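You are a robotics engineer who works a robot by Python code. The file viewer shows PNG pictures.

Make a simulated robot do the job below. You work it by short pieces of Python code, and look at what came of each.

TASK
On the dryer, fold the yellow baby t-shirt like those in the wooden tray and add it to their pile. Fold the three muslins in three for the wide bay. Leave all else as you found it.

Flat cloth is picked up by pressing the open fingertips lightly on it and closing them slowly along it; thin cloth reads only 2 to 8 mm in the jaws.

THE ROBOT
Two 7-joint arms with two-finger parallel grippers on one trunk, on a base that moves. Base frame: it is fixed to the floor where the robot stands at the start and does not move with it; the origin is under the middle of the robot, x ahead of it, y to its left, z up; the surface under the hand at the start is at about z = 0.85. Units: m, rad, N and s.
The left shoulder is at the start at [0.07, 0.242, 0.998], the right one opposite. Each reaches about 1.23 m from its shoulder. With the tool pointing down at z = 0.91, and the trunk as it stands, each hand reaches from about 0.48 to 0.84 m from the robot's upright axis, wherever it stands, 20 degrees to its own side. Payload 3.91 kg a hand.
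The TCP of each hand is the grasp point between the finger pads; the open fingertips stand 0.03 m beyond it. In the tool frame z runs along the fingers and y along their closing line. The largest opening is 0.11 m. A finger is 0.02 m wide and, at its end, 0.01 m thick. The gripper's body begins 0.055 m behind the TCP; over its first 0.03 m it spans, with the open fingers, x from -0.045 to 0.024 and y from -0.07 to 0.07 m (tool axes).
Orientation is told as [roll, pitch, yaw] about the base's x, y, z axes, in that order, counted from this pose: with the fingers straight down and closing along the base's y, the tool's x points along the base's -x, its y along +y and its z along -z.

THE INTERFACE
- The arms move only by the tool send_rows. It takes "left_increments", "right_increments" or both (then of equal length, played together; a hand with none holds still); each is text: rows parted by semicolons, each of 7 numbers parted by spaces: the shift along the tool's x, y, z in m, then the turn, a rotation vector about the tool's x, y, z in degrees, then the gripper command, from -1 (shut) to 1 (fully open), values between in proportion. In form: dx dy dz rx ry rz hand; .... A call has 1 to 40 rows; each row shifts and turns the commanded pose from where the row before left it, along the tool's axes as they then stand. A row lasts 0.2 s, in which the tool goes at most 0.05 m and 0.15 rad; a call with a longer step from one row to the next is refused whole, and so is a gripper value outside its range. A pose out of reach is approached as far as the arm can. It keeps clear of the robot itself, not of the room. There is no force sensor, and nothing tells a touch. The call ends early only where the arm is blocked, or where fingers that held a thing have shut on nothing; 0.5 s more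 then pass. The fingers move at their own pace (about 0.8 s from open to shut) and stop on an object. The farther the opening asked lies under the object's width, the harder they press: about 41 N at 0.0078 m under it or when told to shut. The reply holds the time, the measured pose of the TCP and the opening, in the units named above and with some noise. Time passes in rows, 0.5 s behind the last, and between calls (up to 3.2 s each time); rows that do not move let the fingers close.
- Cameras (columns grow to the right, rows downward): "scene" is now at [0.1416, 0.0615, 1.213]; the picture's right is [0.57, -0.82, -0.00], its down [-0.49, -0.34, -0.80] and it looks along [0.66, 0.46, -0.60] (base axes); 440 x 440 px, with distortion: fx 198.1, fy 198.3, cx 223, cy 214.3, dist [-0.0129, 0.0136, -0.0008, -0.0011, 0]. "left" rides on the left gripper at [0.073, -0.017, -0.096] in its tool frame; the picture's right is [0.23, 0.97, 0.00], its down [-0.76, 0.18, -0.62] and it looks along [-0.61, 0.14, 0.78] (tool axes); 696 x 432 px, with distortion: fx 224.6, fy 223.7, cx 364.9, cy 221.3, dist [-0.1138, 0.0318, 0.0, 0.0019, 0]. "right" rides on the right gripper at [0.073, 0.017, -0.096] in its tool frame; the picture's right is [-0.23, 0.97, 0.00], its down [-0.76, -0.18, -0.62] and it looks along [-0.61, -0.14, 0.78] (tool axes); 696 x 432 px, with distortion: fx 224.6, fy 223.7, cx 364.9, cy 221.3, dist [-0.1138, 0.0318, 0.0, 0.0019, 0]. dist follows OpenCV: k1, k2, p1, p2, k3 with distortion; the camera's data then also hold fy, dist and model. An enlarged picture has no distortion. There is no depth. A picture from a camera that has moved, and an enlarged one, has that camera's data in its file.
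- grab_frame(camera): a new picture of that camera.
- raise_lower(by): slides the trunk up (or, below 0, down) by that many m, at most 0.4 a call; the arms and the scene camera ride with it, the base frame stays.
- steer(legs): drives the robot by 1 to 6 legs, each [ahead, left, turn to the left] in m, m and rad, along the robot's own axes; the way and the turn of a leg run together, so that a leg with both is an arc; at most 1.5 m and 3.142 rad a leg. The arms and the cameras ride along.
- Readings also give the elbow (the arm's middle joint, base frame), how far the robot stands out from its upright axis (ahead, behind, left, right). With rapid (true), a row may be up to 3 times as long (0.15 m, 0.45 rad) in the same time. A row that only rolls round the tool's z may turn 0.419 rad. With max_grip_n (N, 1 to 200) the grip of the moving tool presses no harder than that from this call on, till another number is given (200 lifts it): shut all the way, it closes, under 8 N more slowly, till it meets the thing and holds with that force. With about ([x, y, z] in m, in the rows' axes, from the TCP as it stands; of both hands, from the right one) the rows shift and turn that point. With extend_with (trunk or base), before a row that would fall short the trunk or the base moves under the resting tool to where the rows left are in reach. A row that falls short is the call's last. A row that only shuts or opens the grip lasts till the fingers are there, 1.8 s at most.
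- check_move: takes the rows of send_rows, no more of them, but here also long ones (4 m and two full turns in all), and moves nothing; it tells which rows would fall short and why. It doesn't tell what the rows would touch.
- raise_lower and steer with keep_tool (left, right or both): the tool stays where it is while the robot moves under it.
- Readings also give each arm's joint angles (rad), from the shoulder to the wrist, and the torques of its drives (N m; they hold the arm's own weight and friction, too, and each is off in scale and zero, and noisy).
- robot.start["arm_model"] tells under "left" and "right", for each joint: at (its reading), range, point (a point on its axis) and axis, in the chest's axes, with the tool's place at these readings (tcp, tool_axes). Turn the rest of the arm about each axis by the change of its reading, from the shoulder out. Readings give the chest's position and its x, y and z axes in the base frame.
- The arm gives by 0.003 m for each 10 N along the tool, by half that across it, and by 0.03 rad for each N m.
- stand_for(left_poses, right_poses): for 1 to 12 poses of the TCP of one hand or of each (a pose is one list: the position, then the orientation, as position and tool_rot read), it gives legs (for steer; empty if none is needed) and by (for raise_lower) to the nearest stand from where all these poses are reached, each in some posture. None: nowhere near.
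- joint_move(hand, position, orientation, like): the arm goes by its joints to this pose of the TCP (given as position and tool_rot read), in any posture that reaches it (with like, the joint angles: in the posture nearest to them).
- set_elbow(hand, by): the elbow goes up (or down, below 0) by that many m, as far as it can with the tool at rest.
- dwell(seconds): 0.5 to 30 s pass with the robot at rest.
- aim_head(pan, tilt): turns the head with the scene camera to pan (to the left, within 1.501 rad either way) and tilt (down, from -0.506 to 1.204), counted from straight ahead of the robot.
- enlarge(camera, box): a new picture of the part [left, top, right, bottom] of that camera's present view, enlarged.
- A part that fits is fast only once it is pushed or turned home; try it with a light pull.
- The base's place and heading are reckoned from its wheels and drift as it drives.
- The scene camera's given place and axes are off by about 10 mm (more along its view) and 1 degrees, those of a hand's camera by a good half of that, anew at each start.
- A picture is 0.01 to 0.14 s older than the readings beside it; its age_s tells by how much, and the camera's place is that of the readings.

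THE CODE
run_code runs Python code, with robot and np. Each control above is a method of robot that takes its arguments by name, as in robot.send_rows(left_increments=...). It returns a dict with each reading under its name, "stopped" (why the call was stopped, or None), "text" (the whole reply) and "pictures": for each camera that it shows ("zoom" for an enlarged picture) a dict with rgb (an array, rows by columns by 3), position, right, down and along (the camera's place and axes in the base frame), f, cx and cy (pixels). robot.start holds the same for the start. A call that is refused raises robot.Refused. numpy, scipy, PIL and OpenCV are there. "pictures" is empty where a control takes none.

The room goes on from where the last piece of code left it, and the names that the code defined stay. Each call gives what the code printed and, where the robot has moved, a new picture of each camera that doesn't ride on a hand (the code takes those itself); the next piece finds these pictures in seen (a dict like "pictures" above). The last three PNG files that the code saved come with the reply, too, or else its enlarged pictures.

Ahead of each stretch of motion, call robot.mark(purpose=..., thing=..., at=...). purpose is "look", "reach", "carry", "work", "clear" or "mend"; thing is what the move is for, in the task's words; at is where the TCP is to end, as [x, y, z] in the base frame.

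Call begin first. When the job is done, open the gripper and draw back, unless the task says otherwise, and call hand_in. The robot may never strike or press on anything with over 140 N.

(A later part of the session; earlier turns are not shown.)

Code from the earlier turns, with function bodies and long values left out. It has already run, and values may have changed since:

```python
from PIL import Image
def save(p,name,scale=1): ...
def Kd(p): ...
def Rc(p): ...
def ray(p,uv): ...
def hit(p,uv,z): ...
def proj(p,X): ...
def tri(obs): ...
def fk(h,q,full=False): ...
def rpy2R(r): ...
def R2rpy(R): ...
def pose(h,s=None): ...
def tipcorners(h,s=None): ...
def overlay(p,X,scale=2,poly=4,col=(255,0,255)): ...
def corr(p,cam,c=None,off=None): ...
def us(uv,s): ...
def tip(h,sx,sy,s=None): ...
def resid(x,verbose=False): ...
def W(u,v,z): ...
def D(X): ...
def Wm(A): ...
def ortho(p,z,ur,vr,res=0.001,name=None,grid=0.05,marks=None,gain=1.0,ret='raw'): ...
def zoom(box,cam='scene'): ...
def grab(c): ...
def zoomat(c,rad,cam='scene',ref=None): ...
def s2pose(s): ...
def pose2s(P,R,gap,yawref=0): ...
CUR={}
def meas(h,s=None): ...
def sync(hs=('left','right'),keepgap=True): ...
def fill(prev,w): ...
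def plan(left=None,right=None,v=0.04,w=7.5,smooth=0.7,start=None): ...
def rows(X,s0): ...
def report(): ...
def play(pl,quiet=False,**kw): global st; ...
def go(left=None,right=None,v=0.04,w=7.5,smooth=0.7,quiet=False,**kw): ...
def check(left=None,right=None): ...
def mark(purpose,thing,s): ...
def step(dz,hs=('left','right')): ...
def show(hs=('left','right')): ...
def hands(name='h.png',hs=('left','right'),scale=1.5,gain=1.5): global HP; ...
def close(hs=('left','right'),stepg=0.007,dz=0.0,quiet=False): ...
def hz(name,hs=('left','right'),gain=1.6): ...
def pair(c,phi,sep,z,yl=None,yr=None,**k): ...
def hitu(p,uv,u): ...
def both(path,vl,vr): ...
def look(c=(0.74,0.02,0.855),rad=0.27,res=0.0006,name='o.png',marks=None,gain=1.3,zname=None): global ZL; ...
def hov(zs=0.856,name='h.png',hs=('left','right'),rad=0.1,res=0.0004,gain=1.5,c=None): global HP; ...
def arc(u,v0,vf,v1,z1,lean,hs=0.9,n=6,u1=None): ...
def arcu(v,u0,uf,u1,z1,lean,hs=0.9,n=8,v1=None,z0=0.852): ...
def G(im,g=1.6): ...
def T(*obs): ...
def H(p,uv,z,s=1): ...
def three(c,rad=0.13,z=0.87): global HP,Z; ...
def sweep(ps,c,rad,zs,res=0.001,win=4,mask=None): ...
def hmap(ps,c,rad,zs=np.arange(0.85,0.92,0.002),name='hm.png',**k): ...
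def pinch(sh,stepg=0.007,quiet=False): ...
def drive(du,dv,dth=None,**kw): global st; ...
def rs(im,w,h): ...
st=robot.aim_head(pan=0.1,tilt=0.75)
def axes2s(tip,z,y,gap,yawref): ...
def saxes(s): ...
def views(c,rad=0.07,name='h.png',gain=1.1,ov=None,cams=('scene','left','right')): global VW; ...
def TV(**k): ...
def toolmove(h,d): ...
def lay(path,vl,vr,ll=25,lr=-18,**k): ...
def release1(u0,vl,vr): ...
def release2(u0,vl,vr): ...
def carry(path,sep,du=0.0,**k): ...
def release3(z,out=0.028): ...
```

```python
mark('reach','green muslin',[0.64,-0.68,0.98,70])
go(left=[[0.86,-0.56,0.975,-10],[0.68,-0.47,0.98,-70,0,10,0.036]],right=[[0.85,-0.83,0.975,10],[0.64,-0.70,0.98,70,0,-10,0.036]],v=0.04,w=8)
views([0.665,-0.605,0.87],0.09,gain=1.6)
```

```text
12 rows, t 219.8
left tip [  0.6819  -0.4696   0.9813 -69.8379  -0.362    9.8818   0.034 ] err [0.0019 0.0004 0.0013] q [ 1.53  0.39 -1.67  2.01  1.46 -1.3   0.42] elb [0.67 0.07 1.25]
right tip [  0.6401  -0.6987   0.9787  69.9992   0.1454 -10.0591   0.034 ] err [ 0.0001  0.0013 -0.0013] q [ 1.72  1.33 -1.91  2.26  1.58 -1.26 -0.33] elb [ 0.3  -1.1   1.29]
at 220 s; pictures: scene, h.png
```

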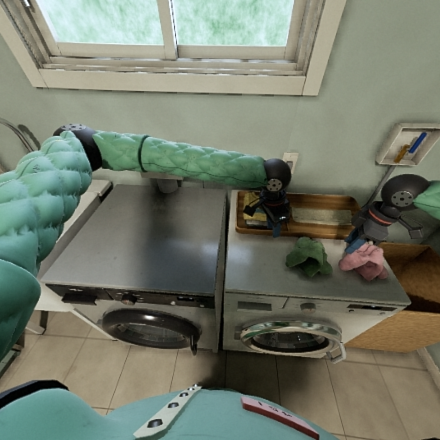

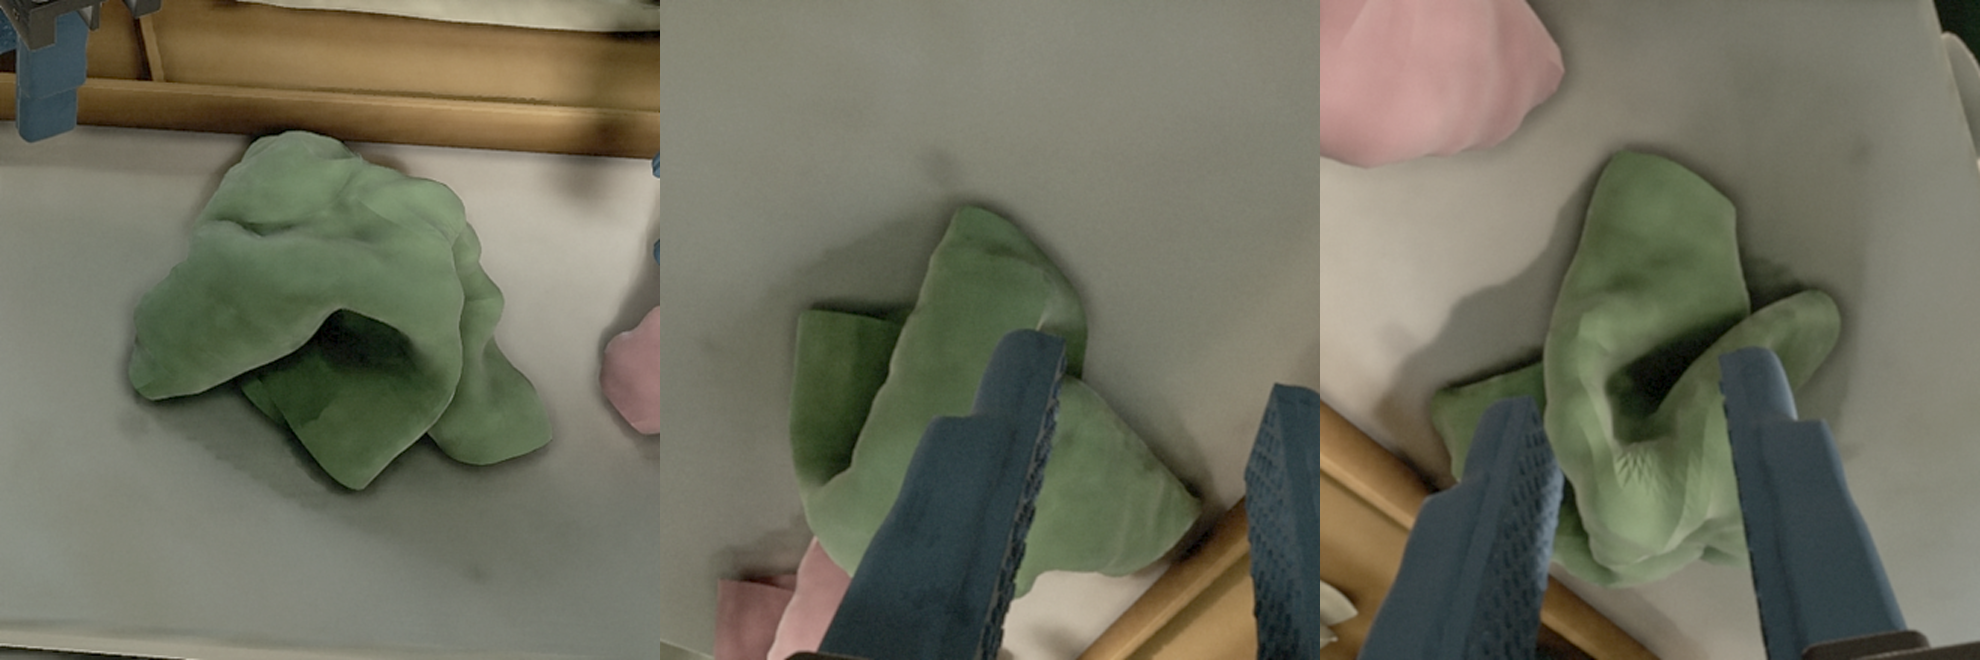

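```python
print('M',TV(scene=(358,489),left=(803,312)),'Ltip',TV(scene=(148,398),left=(962,207)),'Rlobe',TV(scene=(550,440),right=(1622,152)),TV(scene=(478,463),right=(1734,208)))
ortho(VW['scene'],0.856,(0.55,0.79),(-0.72,-0.48),0.0003,'o.png',grid=0.02);
```

```text
M (array([ 0.5974, -0.6143,  0.8504]), array([0.001, 0.001])) Ltip (array([ 0.6312, -0.5392,  0.8513]), array([0.0001, 0.0001])) Rlobe (array([ 0.63  , -0.6973,  0.8487]), array([0.002, 0.002])) (array([ 0.6107, -0.6631,  0.8549]), array([0.0004, 0.0004]))
at 220 s; pictures: o.png
```

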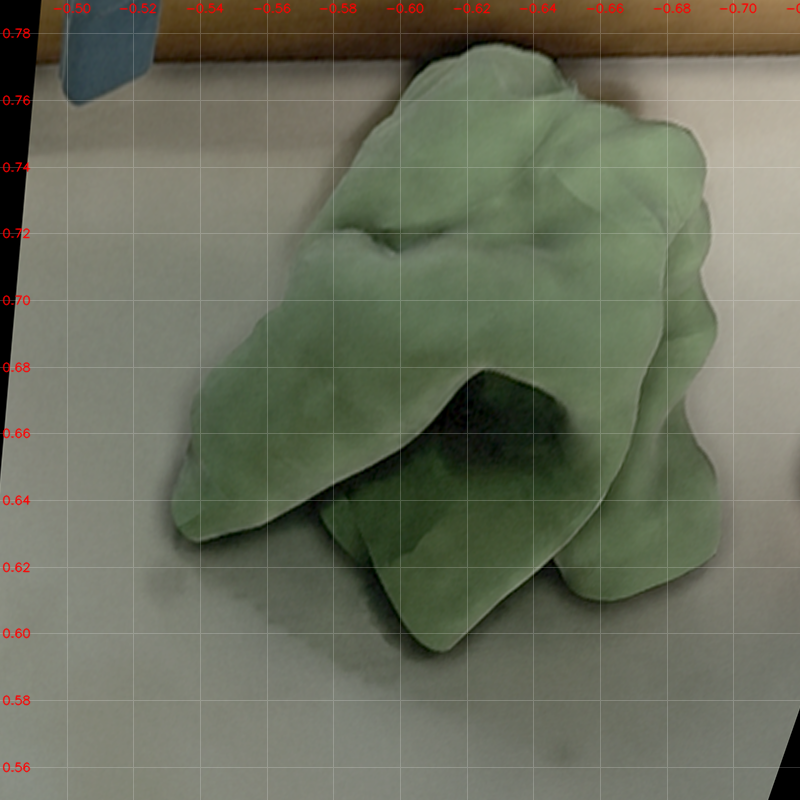

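```python
mark('reach','green muslin',[0.608,-0.612,0.851,90])
go(right=[[0.61,-0.625,0.94,88,0,-2,0.033],[0.608,-0.6125,0.89,90,0,0],[0.608,-0.6125,0.858],[None,None,0.849]],left=[[0.70,-0.30,1.04,-80,-3,15],[0.71,-0.15,1.08,-90,-8,30],[0.72,-0.05,1.10,-90,-12,40],[0.72,-0.03,1.10]],v=[0.045,0.042,0.04,0.012],smooth=0.5)
pinch({'right':(0.014,0)}); hz('h1.png',('right',))
```

```text
14 rows, t 223.7
left tip [  0.72    -0.0294   1.1013 -90.1557 -12.1759  40.0032   0.034 ] err [-0.      0.0006  0.0013] q [ 1.45  1.4  -1.45  2.16  1.96 -0.96 -0.94] elb [0.28 0.43 1.27]
right tip [ 0.6084 -0.6099  0.8521 89.9848 -0.2865 -0.1145  0.034 ] err [0.0004 0.0026 0.0031] q [ 1.54  1.08 -2.02  2.29  1.23 -1.23 -0.3 ] elb [ 0.43 -1.05  1.25]
7 rows, t 225.2
left tip [  0.7203  -0.0292   1.1016 -90.1557 -12.1759  40.0032   0.034 ] err [0.0003 0.0008 0.0016] q [ 1.45  1.4  -1.45  2.16  1.96 -0.95 -0.94] elb [0.28 0.43 1.27]
right tip [ 0.6217 -0.609   0.8519 89.9854 -0.2292  0.1147  0.0019] err [-0.0003  0.0035  0.0029] q [ 1.55  1.06 -2.02  2.26  1.24 -1.22 -0.32] elb [ 0.43 -1.04  1.26]
at 225 s; pictures: scene, h1.png
```

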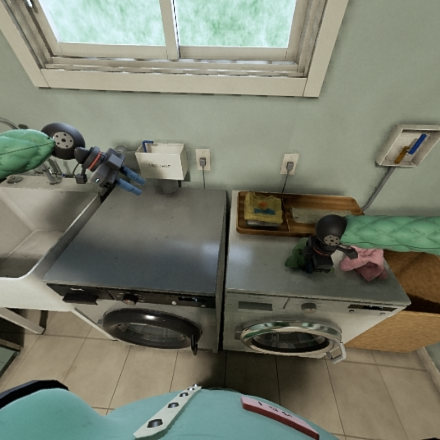

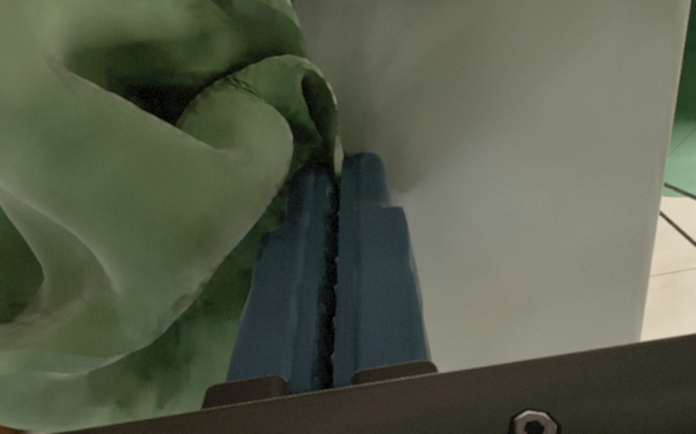

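```python
mark('carry','green muslin',[0.78,-0.21,1.25,80,-10,-15])
go(right=[[0.625,-0.61,0.93],[0.64,-0.59,1.17,88,-5,-8],[0.70,-0.45,1.25,85,-8,-12],[0.78,-0.21,1.25,80,-10,-15]],v=[0.022,0.04,0.04,0.035],smooth=1.1)
```

```text
24 rows, t 231.4
left tip [  0.7204  -0.0293   1.1016 -90.1557 -12.1759  40.0032   0.034 ] err [0.0004 0.0007 0.0016] q [ 1.45  1.4  -1.45  2.17  1.95 -0.96 -0.93] elb [0.28 0.43 1.27]
right tip [  0.7805  -0.2101   1.2499  79.7696  -9.8449 -15.0345   0.0019] err [ 0.0005 -0.0001 -0.0001] q [ 1.95  0.39 -1.64  1.84  1.78 -1.26  0.05] elb [ 0.62 -0.76  1.46]
at 231 s; pictures: scene
```

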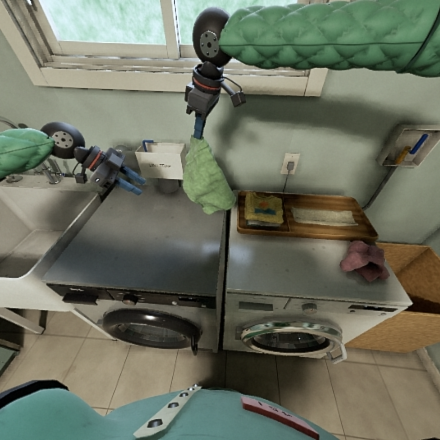

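```python
views([0.78,-0.205,1.11],0.14,gain=1.5)
```

```text
at 233 s; pictures: h.png
```

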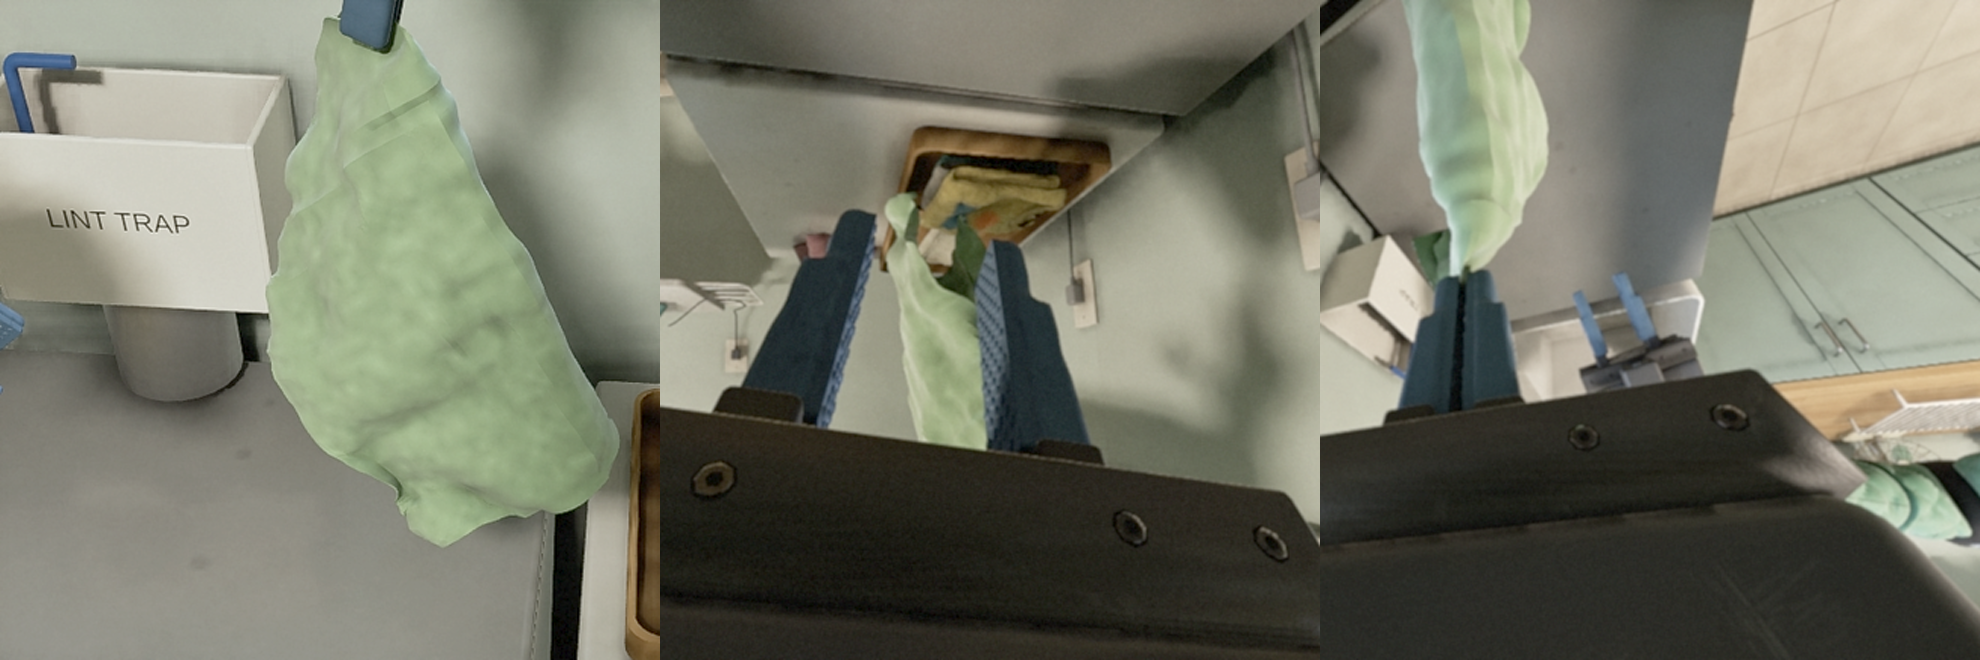

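```python
a=zoom([290,120,440,270],'left'); b=zoom([250,0,460,210],'right')
Image.fromarray(G(np.vstack([a['rgb'],b['rgb']]),1.5)).resize((1044,1296),Image.LANCZOS).save('h.png')
```

```text
at 234 s; pictures: h.png
```

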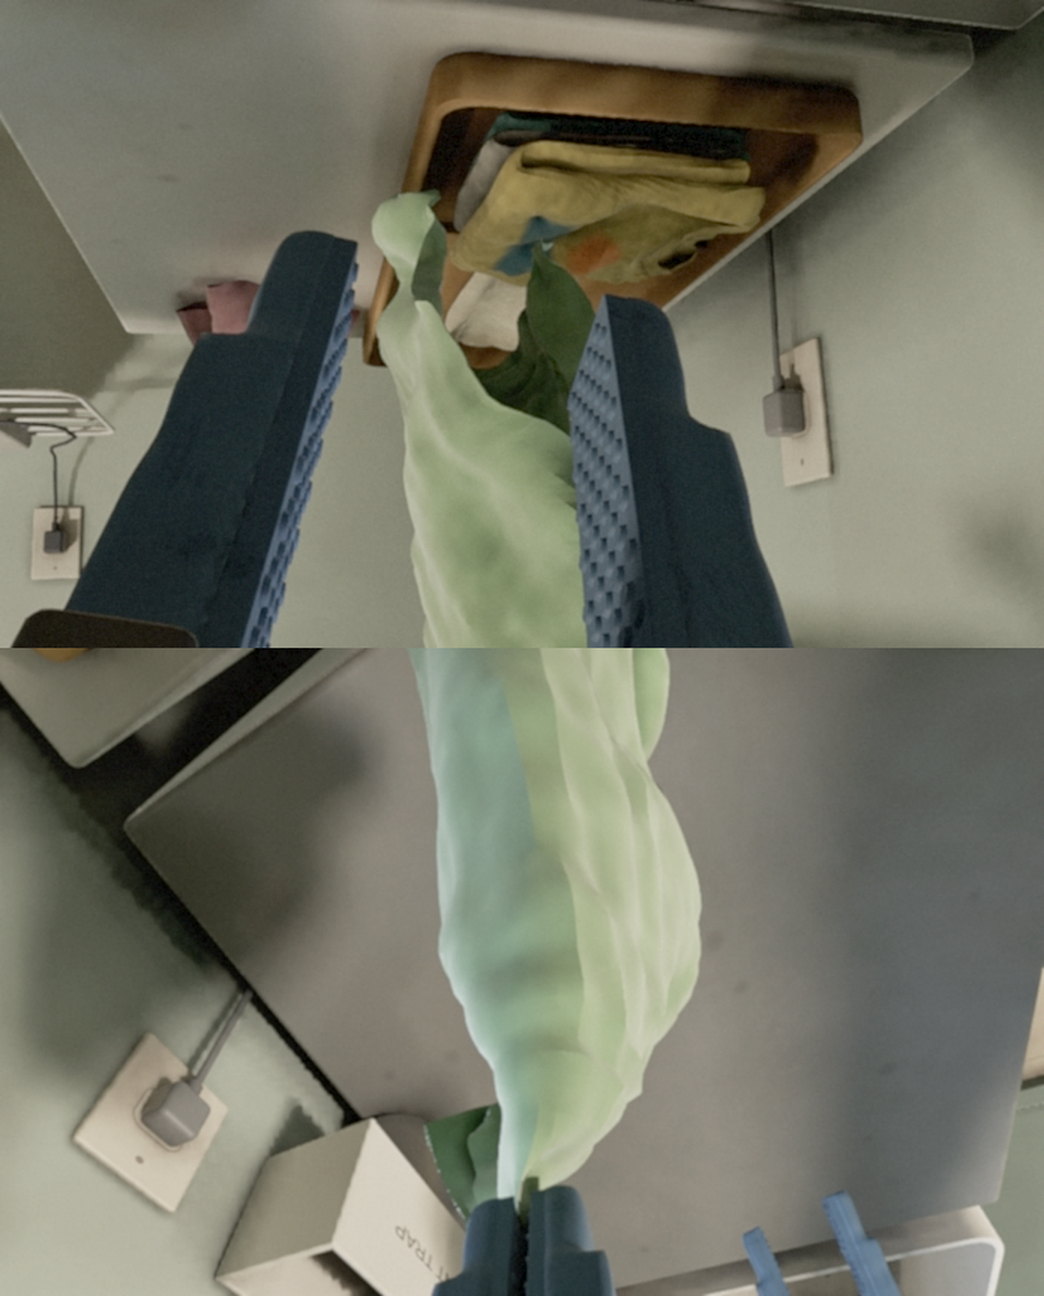

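```python
mark('work','green muslin',[0.78,-0.21,1.25,200,-10,-15])
go(right=[[None,None,None,200]],w=7,smooth=1.2)
```

```text
21 rows, t 238.5
left tip [  0.7205  -0.0291   1.1014 -90.1557 -12.1759  40.0032   0.034 ] err [0.0005 0.0009 0.0014] q [ 1.45  1.4  -1.45  2.17  1.95 -0.95 -0.93] elb [0.28 0.43 1.27]
right tip [  0.7807  -0.2101   1.2501 199.8367  -9.7741 -15.3921   0.0019] err [ 0.0007 -0.0001  0.0001] q [ 1.84  0.4  -1.52  1.85  1.7  -1.36 -2.02] elb [ 0.64 -0.76  1.42]
at 239 s; pictures: scene
```

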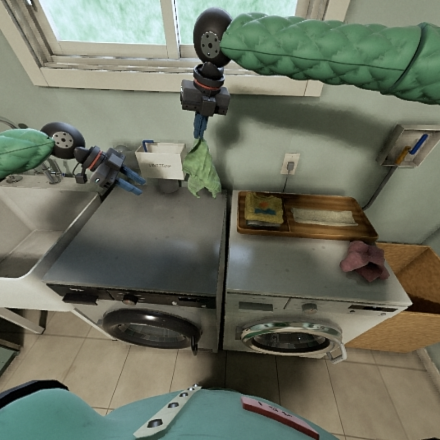

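```python
views([0.78,-0.19,1.11],0.14,gain=1.5)
```

```text
at 240 s; pictures: h.png
```

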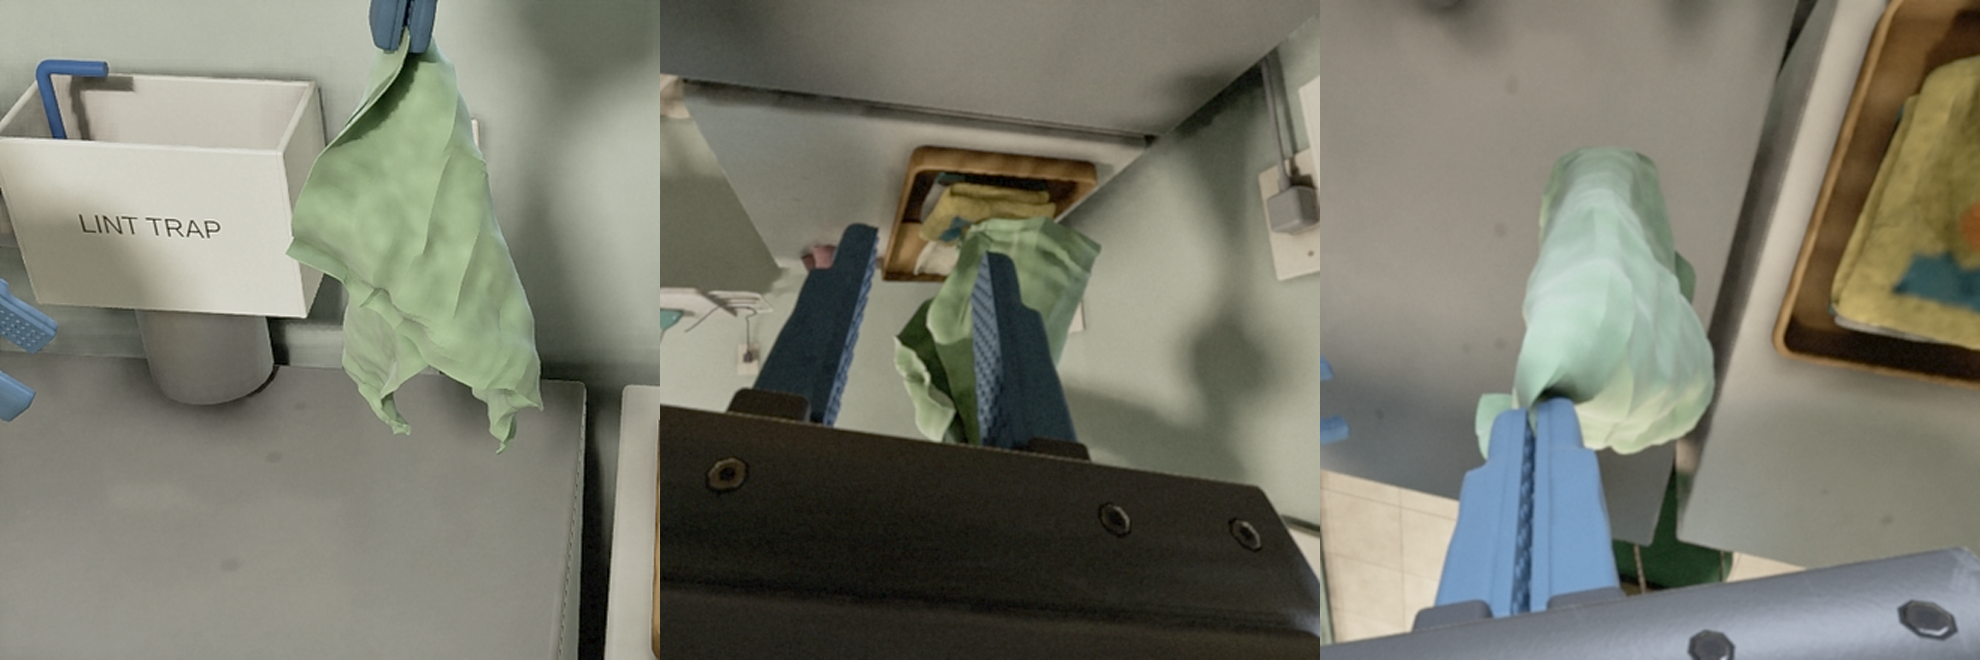

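```python
c0,e=TV(scene=(288,253),left=(897,338)); print(c0,e, TV(scene=(288,253),left=(925,300)))
views(c0,0.05,gain=1.5,ov=[c0])
```

```text
[ 0.7388 -0.1543  1.1332] [0.0256 0.0256] (array([ 0.7585, -0.1455,  1.1151]), array([0.0307, 0.0307]))
at 240 s; pictures: h.png
```

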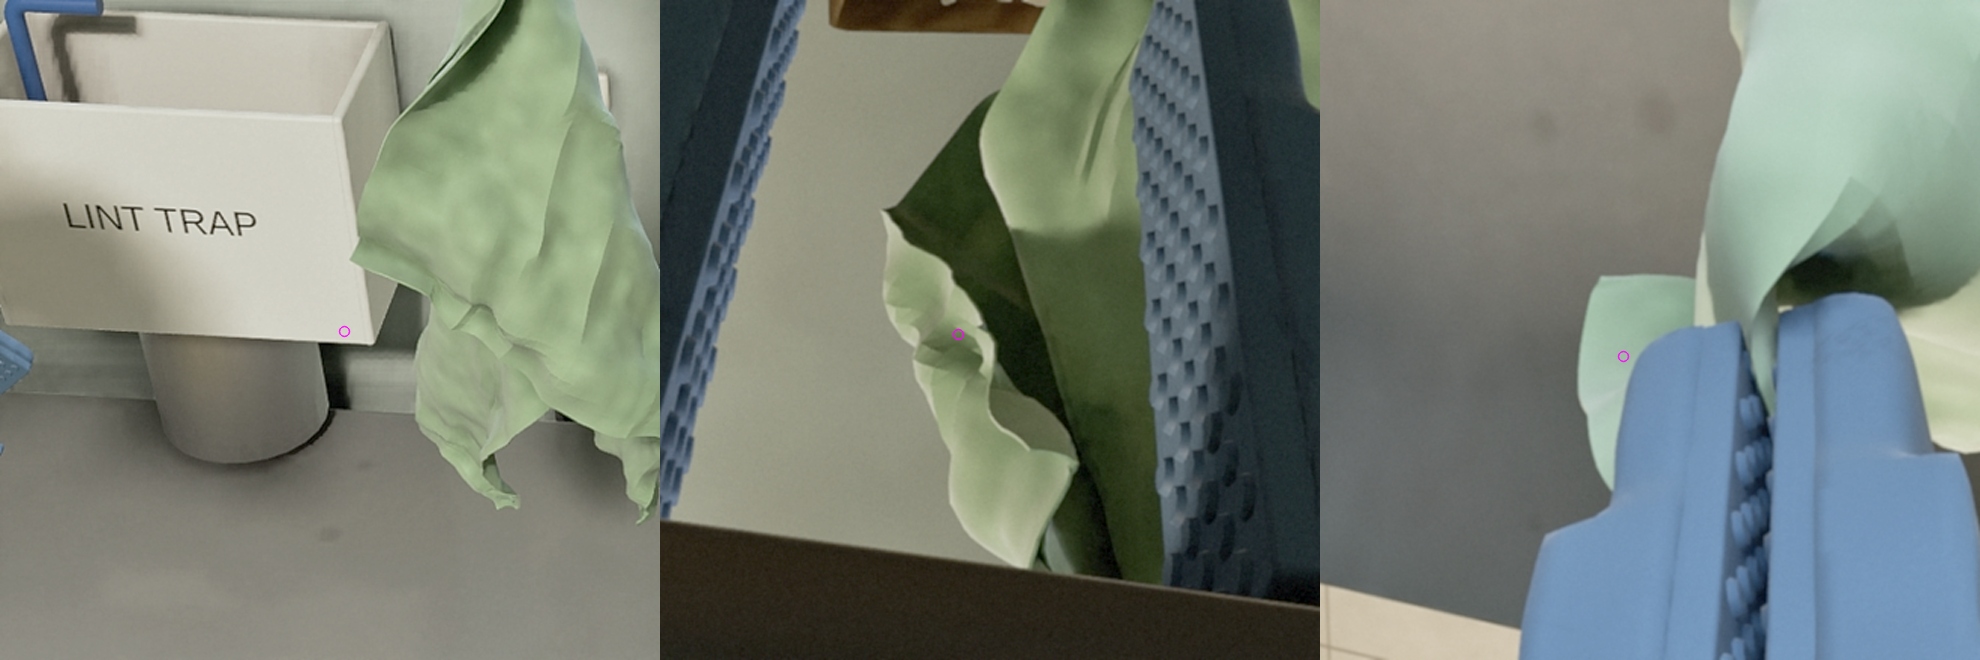

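```python
c0,e=TV(scene=(352,260),right=(1600,276),left=(1078,465)); print(c0,e)
print('up edge',TV(scene=(361,190),left=(1030,568)),TV(scene=(361,190),right=(1580,390)),TV(scene=(392,125),right=(1610,488)))
print('side edge',TV(scene=(432,292),left=(1030,448)),TV(scene=(432,292),left=(990,410)),TV(scene=(432,292),right=(1695,278)))
print('low',TV(scene=(640,521),left=(882,210)))
```

```text
[ 0.7585 -0.1555  1.1544] [0.0041 0.0013 0.0045]
up edge (array([ 0.7533, -0.163 ,  1.1784]), array([0.0015, 0.0015])) (array([ 0.7501, -0.1644,  1.1818]), array([0.0005, 0.0005])) (array([ 0.7479, -0.1785,  1.2071]), array([0.0006, 0.0006]))
side edge (array([ 0.7541, -0.1828,  1.1497]), array([0.0073, 0.0073])) (array([ 0.7493, -0.1843,  1.1464]), array([0.0018, 0.0018])) (array([ 0.7583, -0.1752,  1.1402]), array([0.0068, 0.0068]))
low (array([ 0.7285, -0.2597,  1.0844]), array([0.0154, 0.0154]))
at 240 s; pictures: none, as the robot has not moved
```

```python
C1=np.array([0.758,-0.153,1.154]); zt=np.array([-0.27,-0.955,-0.08]); zt/=np.linalg.norm(zt)
pre=axes2s(C1+np.array([0,0,0.008])-0.04*zt,zt,(-0.93,0.28,-0.13),0.024,90); print(pre)
mid=list((CUR['left']+pre)/2); mid[1]=-0.04
m2=list(pre); m2[1]+=0.03; m2[0]+=0.008; m2[3]-=20
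check(left=[mid,m2,list(pre)])
```

```text
[ 0.7688 -0.1146  1.1652 66.5363 23.2314 82.1705  0.024 ]
every row is in reach
at 240 s; pictures: scene
```

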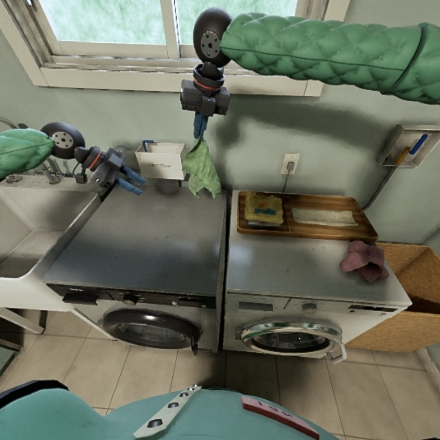

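```python
mark('reach','green muslin',list(pre))
go(left=[mid,m2,list(pre)],v=[0.03,0.03,0.015],w=8,smooth=0.7)
views(C1,0.05,gain=1.4,ov=[C1])
```

```text
23 rows, t 245.1
left tip [ 0.7691 -0.1136  1.1672 66.3935 23.1214 82.3175  0.0251] err [0.0002 0.001  0.002 ] q [ 1.09  1.12 -1.12  1.82  2.83 -1.19  1.52] elb [0.4  0.37 1.17]
right tip [  0.7806  -0.2098   1.25   199.7222  -9.8049 -15.3726   0.0019] err [0.0006 0.0002 0.    ] q [ 1.85  0.4  -1.53  1.85  1.71 -1.35 -2.02] elb [ 0.64 -0.76  1.42]
at 245 s; pictures: scene, h.png
```

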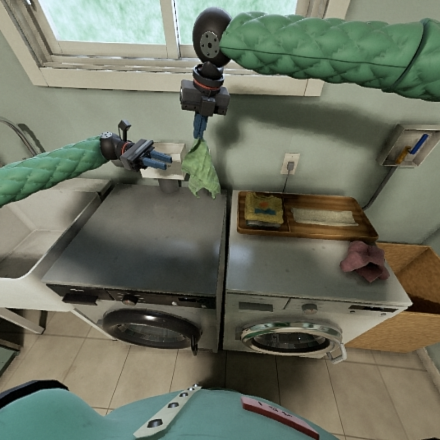

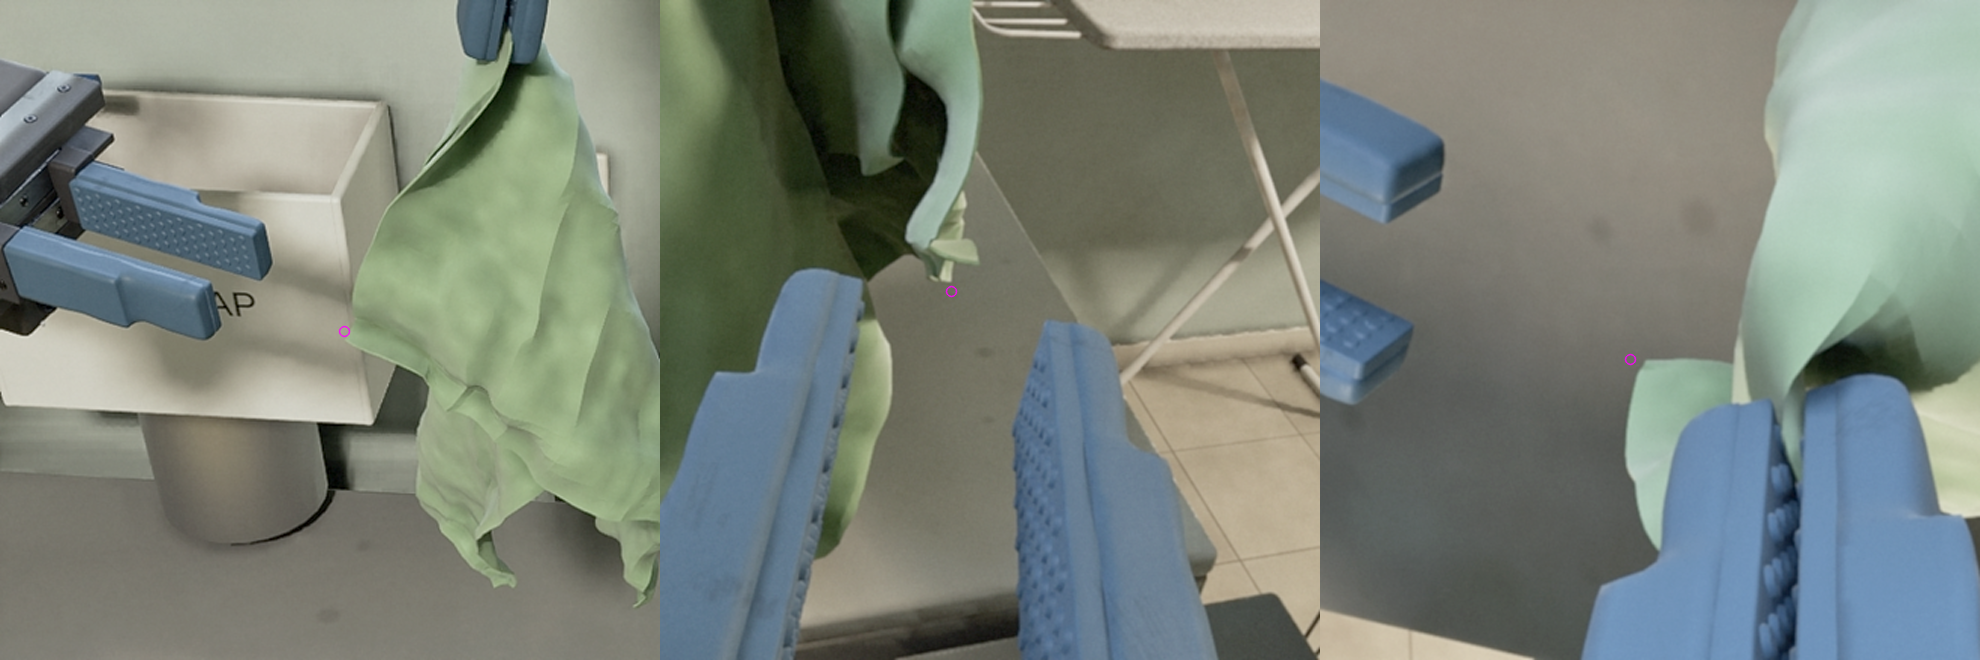

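```python
c0,e=TV(scene=(345,340),right=(1643,361),left=(935,282)); print(c0,e)
ax=saxes(meas('left')); d=ax@(c0-meas('left')[:3]); print(d)
p1=toolmove('left',(d[0]+0.009,d[1]+0.001,d[2]-0.005)); p2=toolmove('left',(d[0]+0.009,d[1]+0.001,d[2]+0.021))
mark('reach','green muslin',list(p2)+list(CUR['left'][3:]))
go(left=[list(p1)+[None,None,None,0.019],list(p2)],v=[0.02,0.012],smooth=0.5)
views(c0,0.05,gain=1.4)
```

```text
[ 0.7582 -0.1549  1.1526] [0.0027 0.0006 0.0029]
[-0.0112  0.0009  0.0437]
6 rows, t 246.9
left tip [ 0.7502 -0.1746  1.1594 66.4171 23.0578 82.3928  0.0181] err [0.0003 0.0015 0.0018] q [ 0.89  1.01 -0.88  1.9   2.66 -1.12  1.68] elb [0.41 0.34 1.1 ]
right tip [  0.7803  -0.2099   1.2501 199.7222  -9.8049 -15.3726   0.0019] err [0.0003 0.0001 0.0001] q [ 1.85  0.39 -1.53  1.85  1.71 -1.35 -2.02] elb [ 0.64 -0.76  1.42]
at 247 s; pictures: scene, h.png
```

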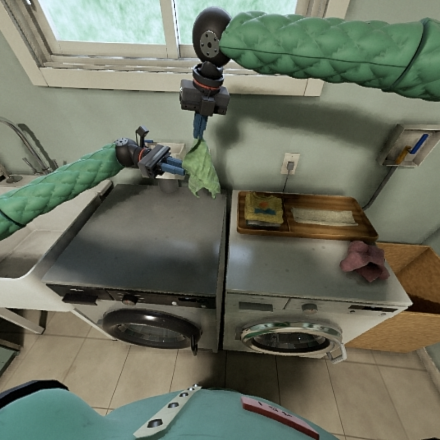

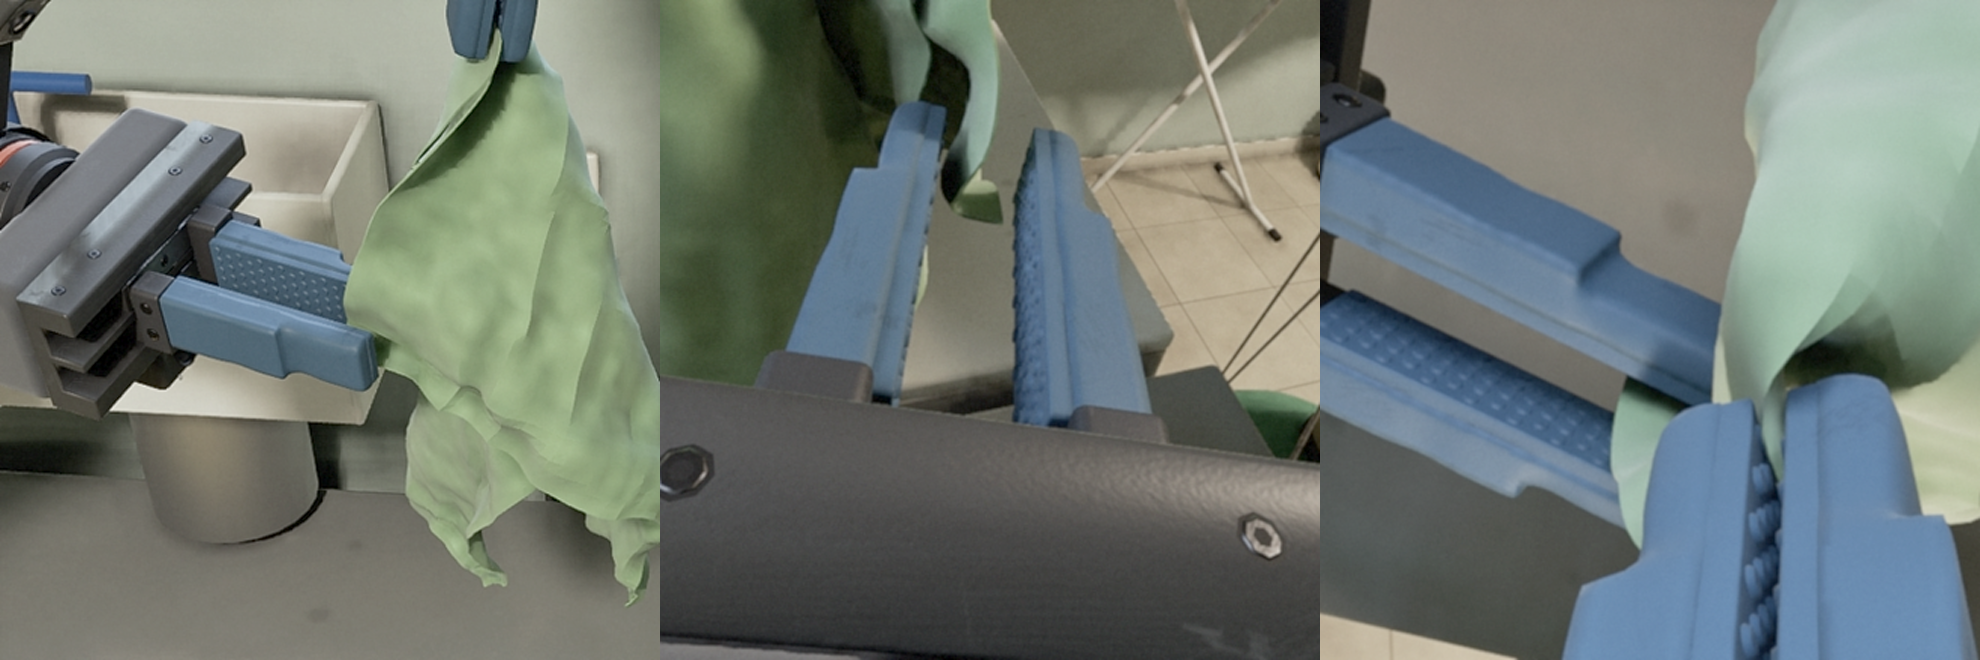

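```python
pinch({'left':(0,0,0)},stepg=0.009)
assert st['left_finger_gap']>0.001
mark('work','green muslin',[0.78,-0.055,1.29,-45,0,8])
go(left=[[0.765,-0.125,1.21,66,15,68],[0.775,-0.095,1.255,55,8,50]],right=[[0.78,-0.21,1.24,185,-10,-25],[0.78,-0.205,1.22,170,-10,-35]],v=0.025,smooth=0.6,quiet=True)
mark('reach','green muslin',[0.72,-0.25,1.08,90,-25,-60])
go(left=[[None]*3,[0.78,-0.08,1.275,35,5,38],[0.78,-0.06,1.29,-5,2,20],[0.78,-0.055,1.29,-45,0,8]],
   right=[[None,None,None,None,None,None,0.035],[0.775,-0.245,1.245,160],[0.75,-0.28,1.19,125,-18,-48],[0.72,-0.25,1.08,90,-25,-60]],v=[0.03,0.02,0.035,0.035],smooth=0.6)
```

```text
5 rows, t 253.3
left tip [ 0.7507 -0.1755  1.1596 66.4913 23.1339 82.5716  0.0086] err [0.0008 0.0006 0.002 ] q [ 0.89  1.01 -0.88  1.9   2.66 -1.12  1.68] elb [0.41 0.34 1.1 ]
right tip [  0.7806  -0.21     1.2502 199.6076  -9.8356 -15.3529   0.0019] err [0.0006 0.     0.0002] q [ 1.85  0.39 -1.53  1.85  1.71 -1.35 -2.02] elb [ 0.64 -0.76  1.42]
STOP/OFF: time_s: 255.8
left_position: [0.7478, 0.2291, 1.2753]
left_tool_rot: [-0.492, 0.768, 1.145]
left_finger_gap: 0.0
left_joint angles: [1.248, 1.08, -0.909, 1.89, 2.231, -1.408, 1.81]
left_joint torques: [35.39, 8.67, 16.22, 1.51, 0.49, 0.29, -0.62]
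left_elbow: [0.262, 0.499, 1.211]
right_position: [0.8023, 0.087, 1.2446]
right_tool_rot: [-0.635, 0.064, -2.95]
right_finger_gap: 0.0019
right_joint angles: [1.707, 0.513, -1.482, 1.946, 1.63, -1.037, -1.511]
right_joint torques: [40.91, -4.59, 19.77, -0.51, -0.44, 0.53, 0.53]
right_elbow: [0.891, -0.523, 1.348]
left joints allow a turn about the tool's z of: [5.061, -1.222]
right joints allow a turn about the tool's z of: [4.538, -1.396]
trunk travel left (down, up): [-0.723, 0.217]
robot x, y, heading: [0.2, -0.2802, 0.374]
stands out: [0.78, 0.27, 0.8, 0.55]
chest position: [0.2111, -0.2759, 1.2772]
chest axes: [[0.9305, 0.3663, -0.0096], [-0.3663, 0.9305, -0.0026], [0.0079, 0.0059, 1.0]]
head pan, tilt: [0.099, 0.752]
stopped in row 8 (left hand): the held thing left the tool; the commanded pose is now the measured one
left tip [ 0.7753 -0.0934  1.2563 54.9897  7.8772 50.039   0.    ] err [0.0003 0.0016 0.0013] q [ 1.25  1.08 -0.91  1.89  2.23 -1.41  1.81] elb [0.43 0.36 1.21]
right tip [  0.7807  -0.2054   1.2205 169.9828 -10.1847 -35.0937   0.0019] err [ 0.0007 -0.0004  0.0005] q [ 1.71  0.51 -1.48  1.95  1.63 -1.04 -1.51] elb [ 0.63 -0.82  1.35]
Traceback (most recent call last):
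  File "code98", line 5, in <module>
    go(left=[[0.765,-0.125,1.21,66,15,68],[0.775,-0.095,1.255,55,8,50]],right=[[0.78,-0.21,1.24,185,-10,-25],[0.78,-0.205,1.22,170,-10,-35]],v=0.025,smooth=0.6,quiet=True)
    ~~^^^^^^^^^^^^^^^^^^^^^^^^^^^^^^^^^^^^^^^^^^^^^^^^^^^^^^^^^^^^^^^^^^^^^^^^^^^^^^^^^^^^^^^^^^^^^^^^^^^^^^^^^^^^^^^^^^^^^^^^^^^^^^^^^^^^^^^^^^^^^^^^^^^^^^^^^^^^^^^^^^^^^
  File "code13", line 105, in go
    def go(left=None,right=None,v=0.04,w=7.5,smooth=0.7,quiet=False,**kw): play(plan(left,right,v,w,smooth),quiet,**kw)
                                                                           ~~~~^^^^^^^^^^^^^^^^^^^^^^^^^^^^^^^^^^^^^^^^
  File "code13", line 103, in play
    print('STOP/OFF:',st['text']); report(); sync(list(pl)); raise RuntimeError('stopped')
                                                             ^^^^^^^^^^^^^^^^^^^^^^^^^^^^^
RuntimeError: stopped
at 256 s; pictures: scene
```

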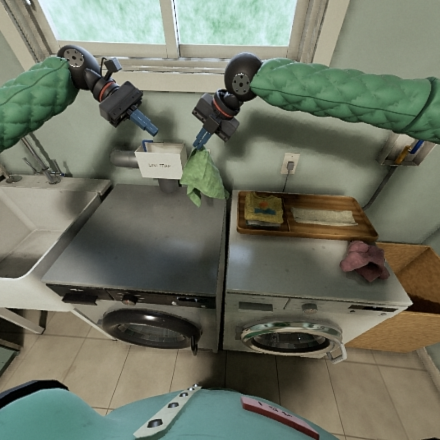

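```python
views([0.78,-0.06,1.07],0.15,gain=1.5)
```

```text
at 257 s; pictures: h.png
```

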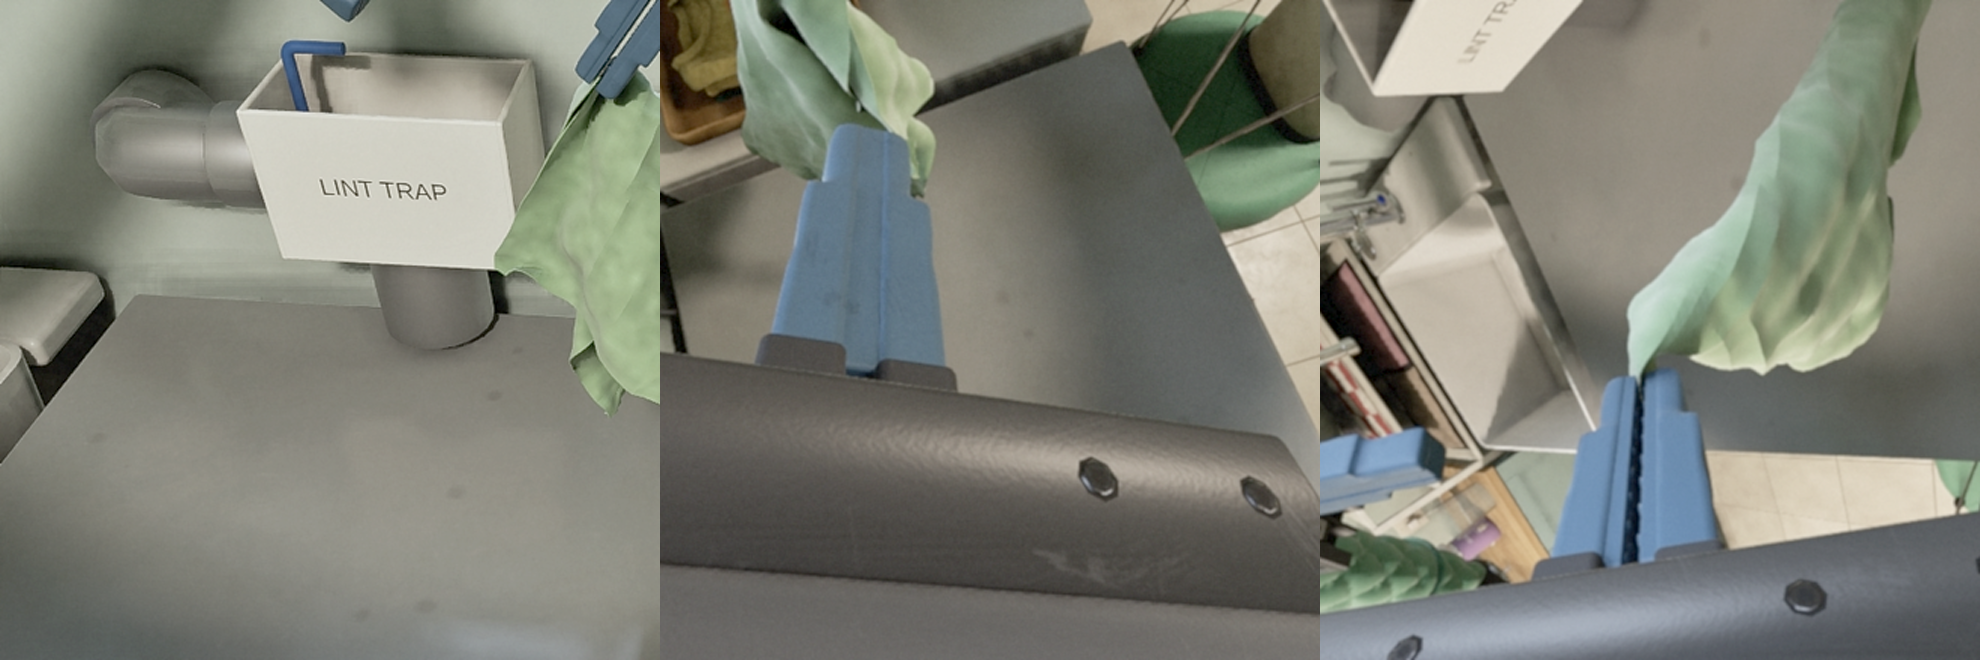

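```python
CUR['left'][6]=0.0; CUR['right'][6]=0.0
views([0.765,-0.165,1.12],0.06,gain=1.5)
```

```text
at 261 s; pictures: h.png
```

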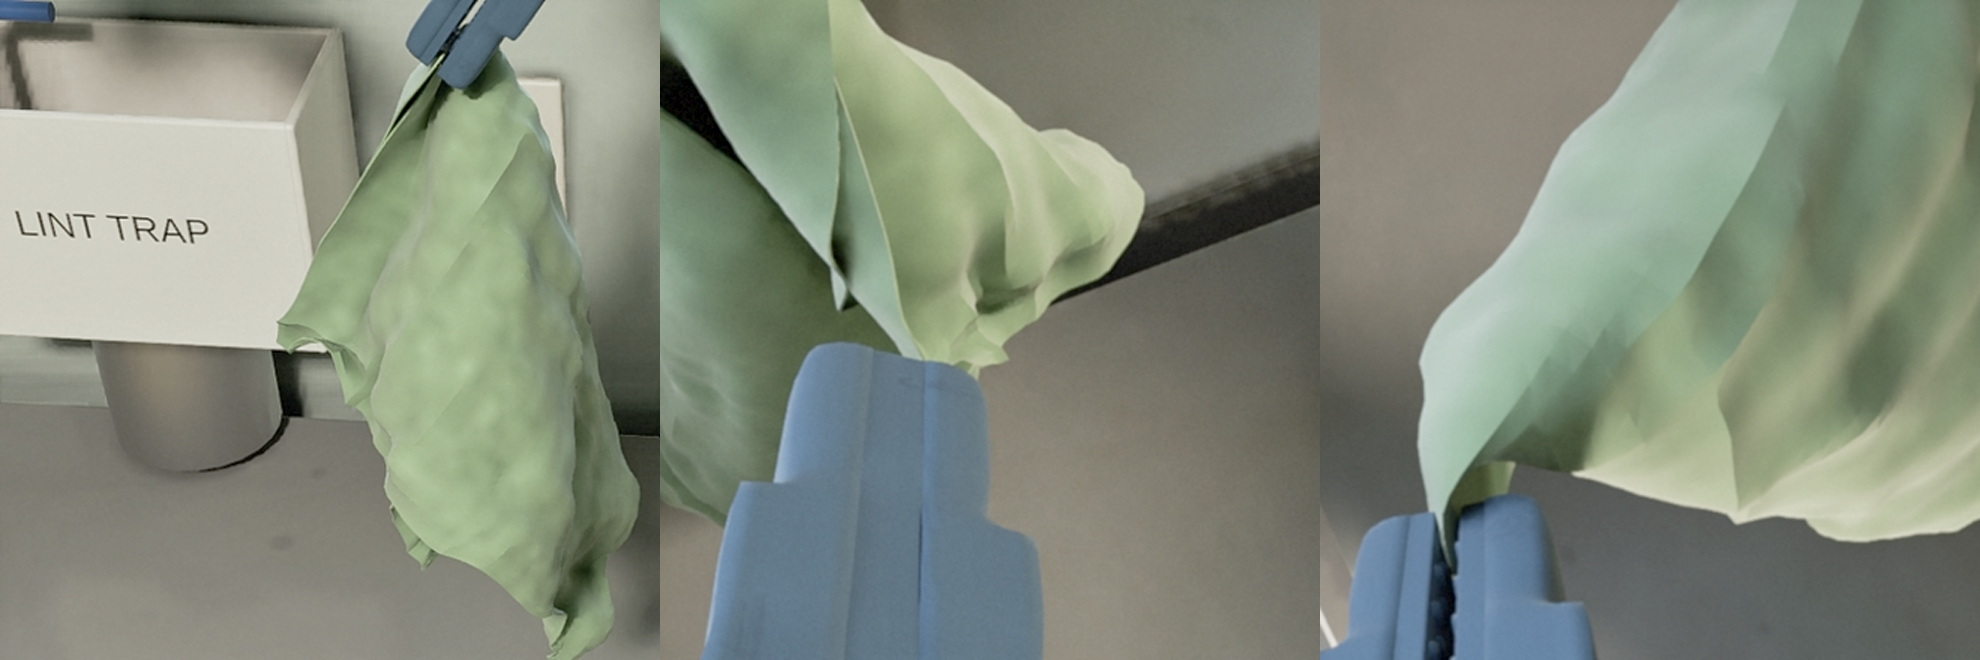

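```python
c0=hitu(VW['scene'],[(280,335)],0.76)[0]; print(c0)
zt=np.array([-0.1,-0.96,-0.25]); zt/=np.linalg.norm(zt)
pre=axes2s(c0+np.array([0,0,0.008])-0.05*zt,zt,(-1,0.1,0),0.03,70); print(pre)
mark('mend','green muslin',list(pre))
go(left=[list(pre)],v=0.025,smooth=0.8)
views(c0,0.05,gain=1.5,ov=[c0])
```

```text
[ 0.76   -0.1415  1.1198]
[ 0.765  -0.0933  1.1404 84.1124  7.82   75.0725  0.03  ]
8 rows, t 262.5
left tip [ 0.7649 -0.0933  1.1402 84.3718  7.5808 75.135   0.03  ] err [-0.0001  0.0001 -0.0002] q [ 0.92  1.18 -0.91  1.91  2.57 -1.08  1.85] elb [0.36 0.39 1.15]
right tip [  0.7808  -0.2053   1.2205 169.9828 -10.1847 -35.0937   0.0019] err [0.0001 0.0002 0.    ] q [ 1.71  0.52 -1.48  1.95  1.63 -1.04 -1.51] elb [ 0.63 -0.82  1.35]
at 263 s; pictures: scene, h.png
```

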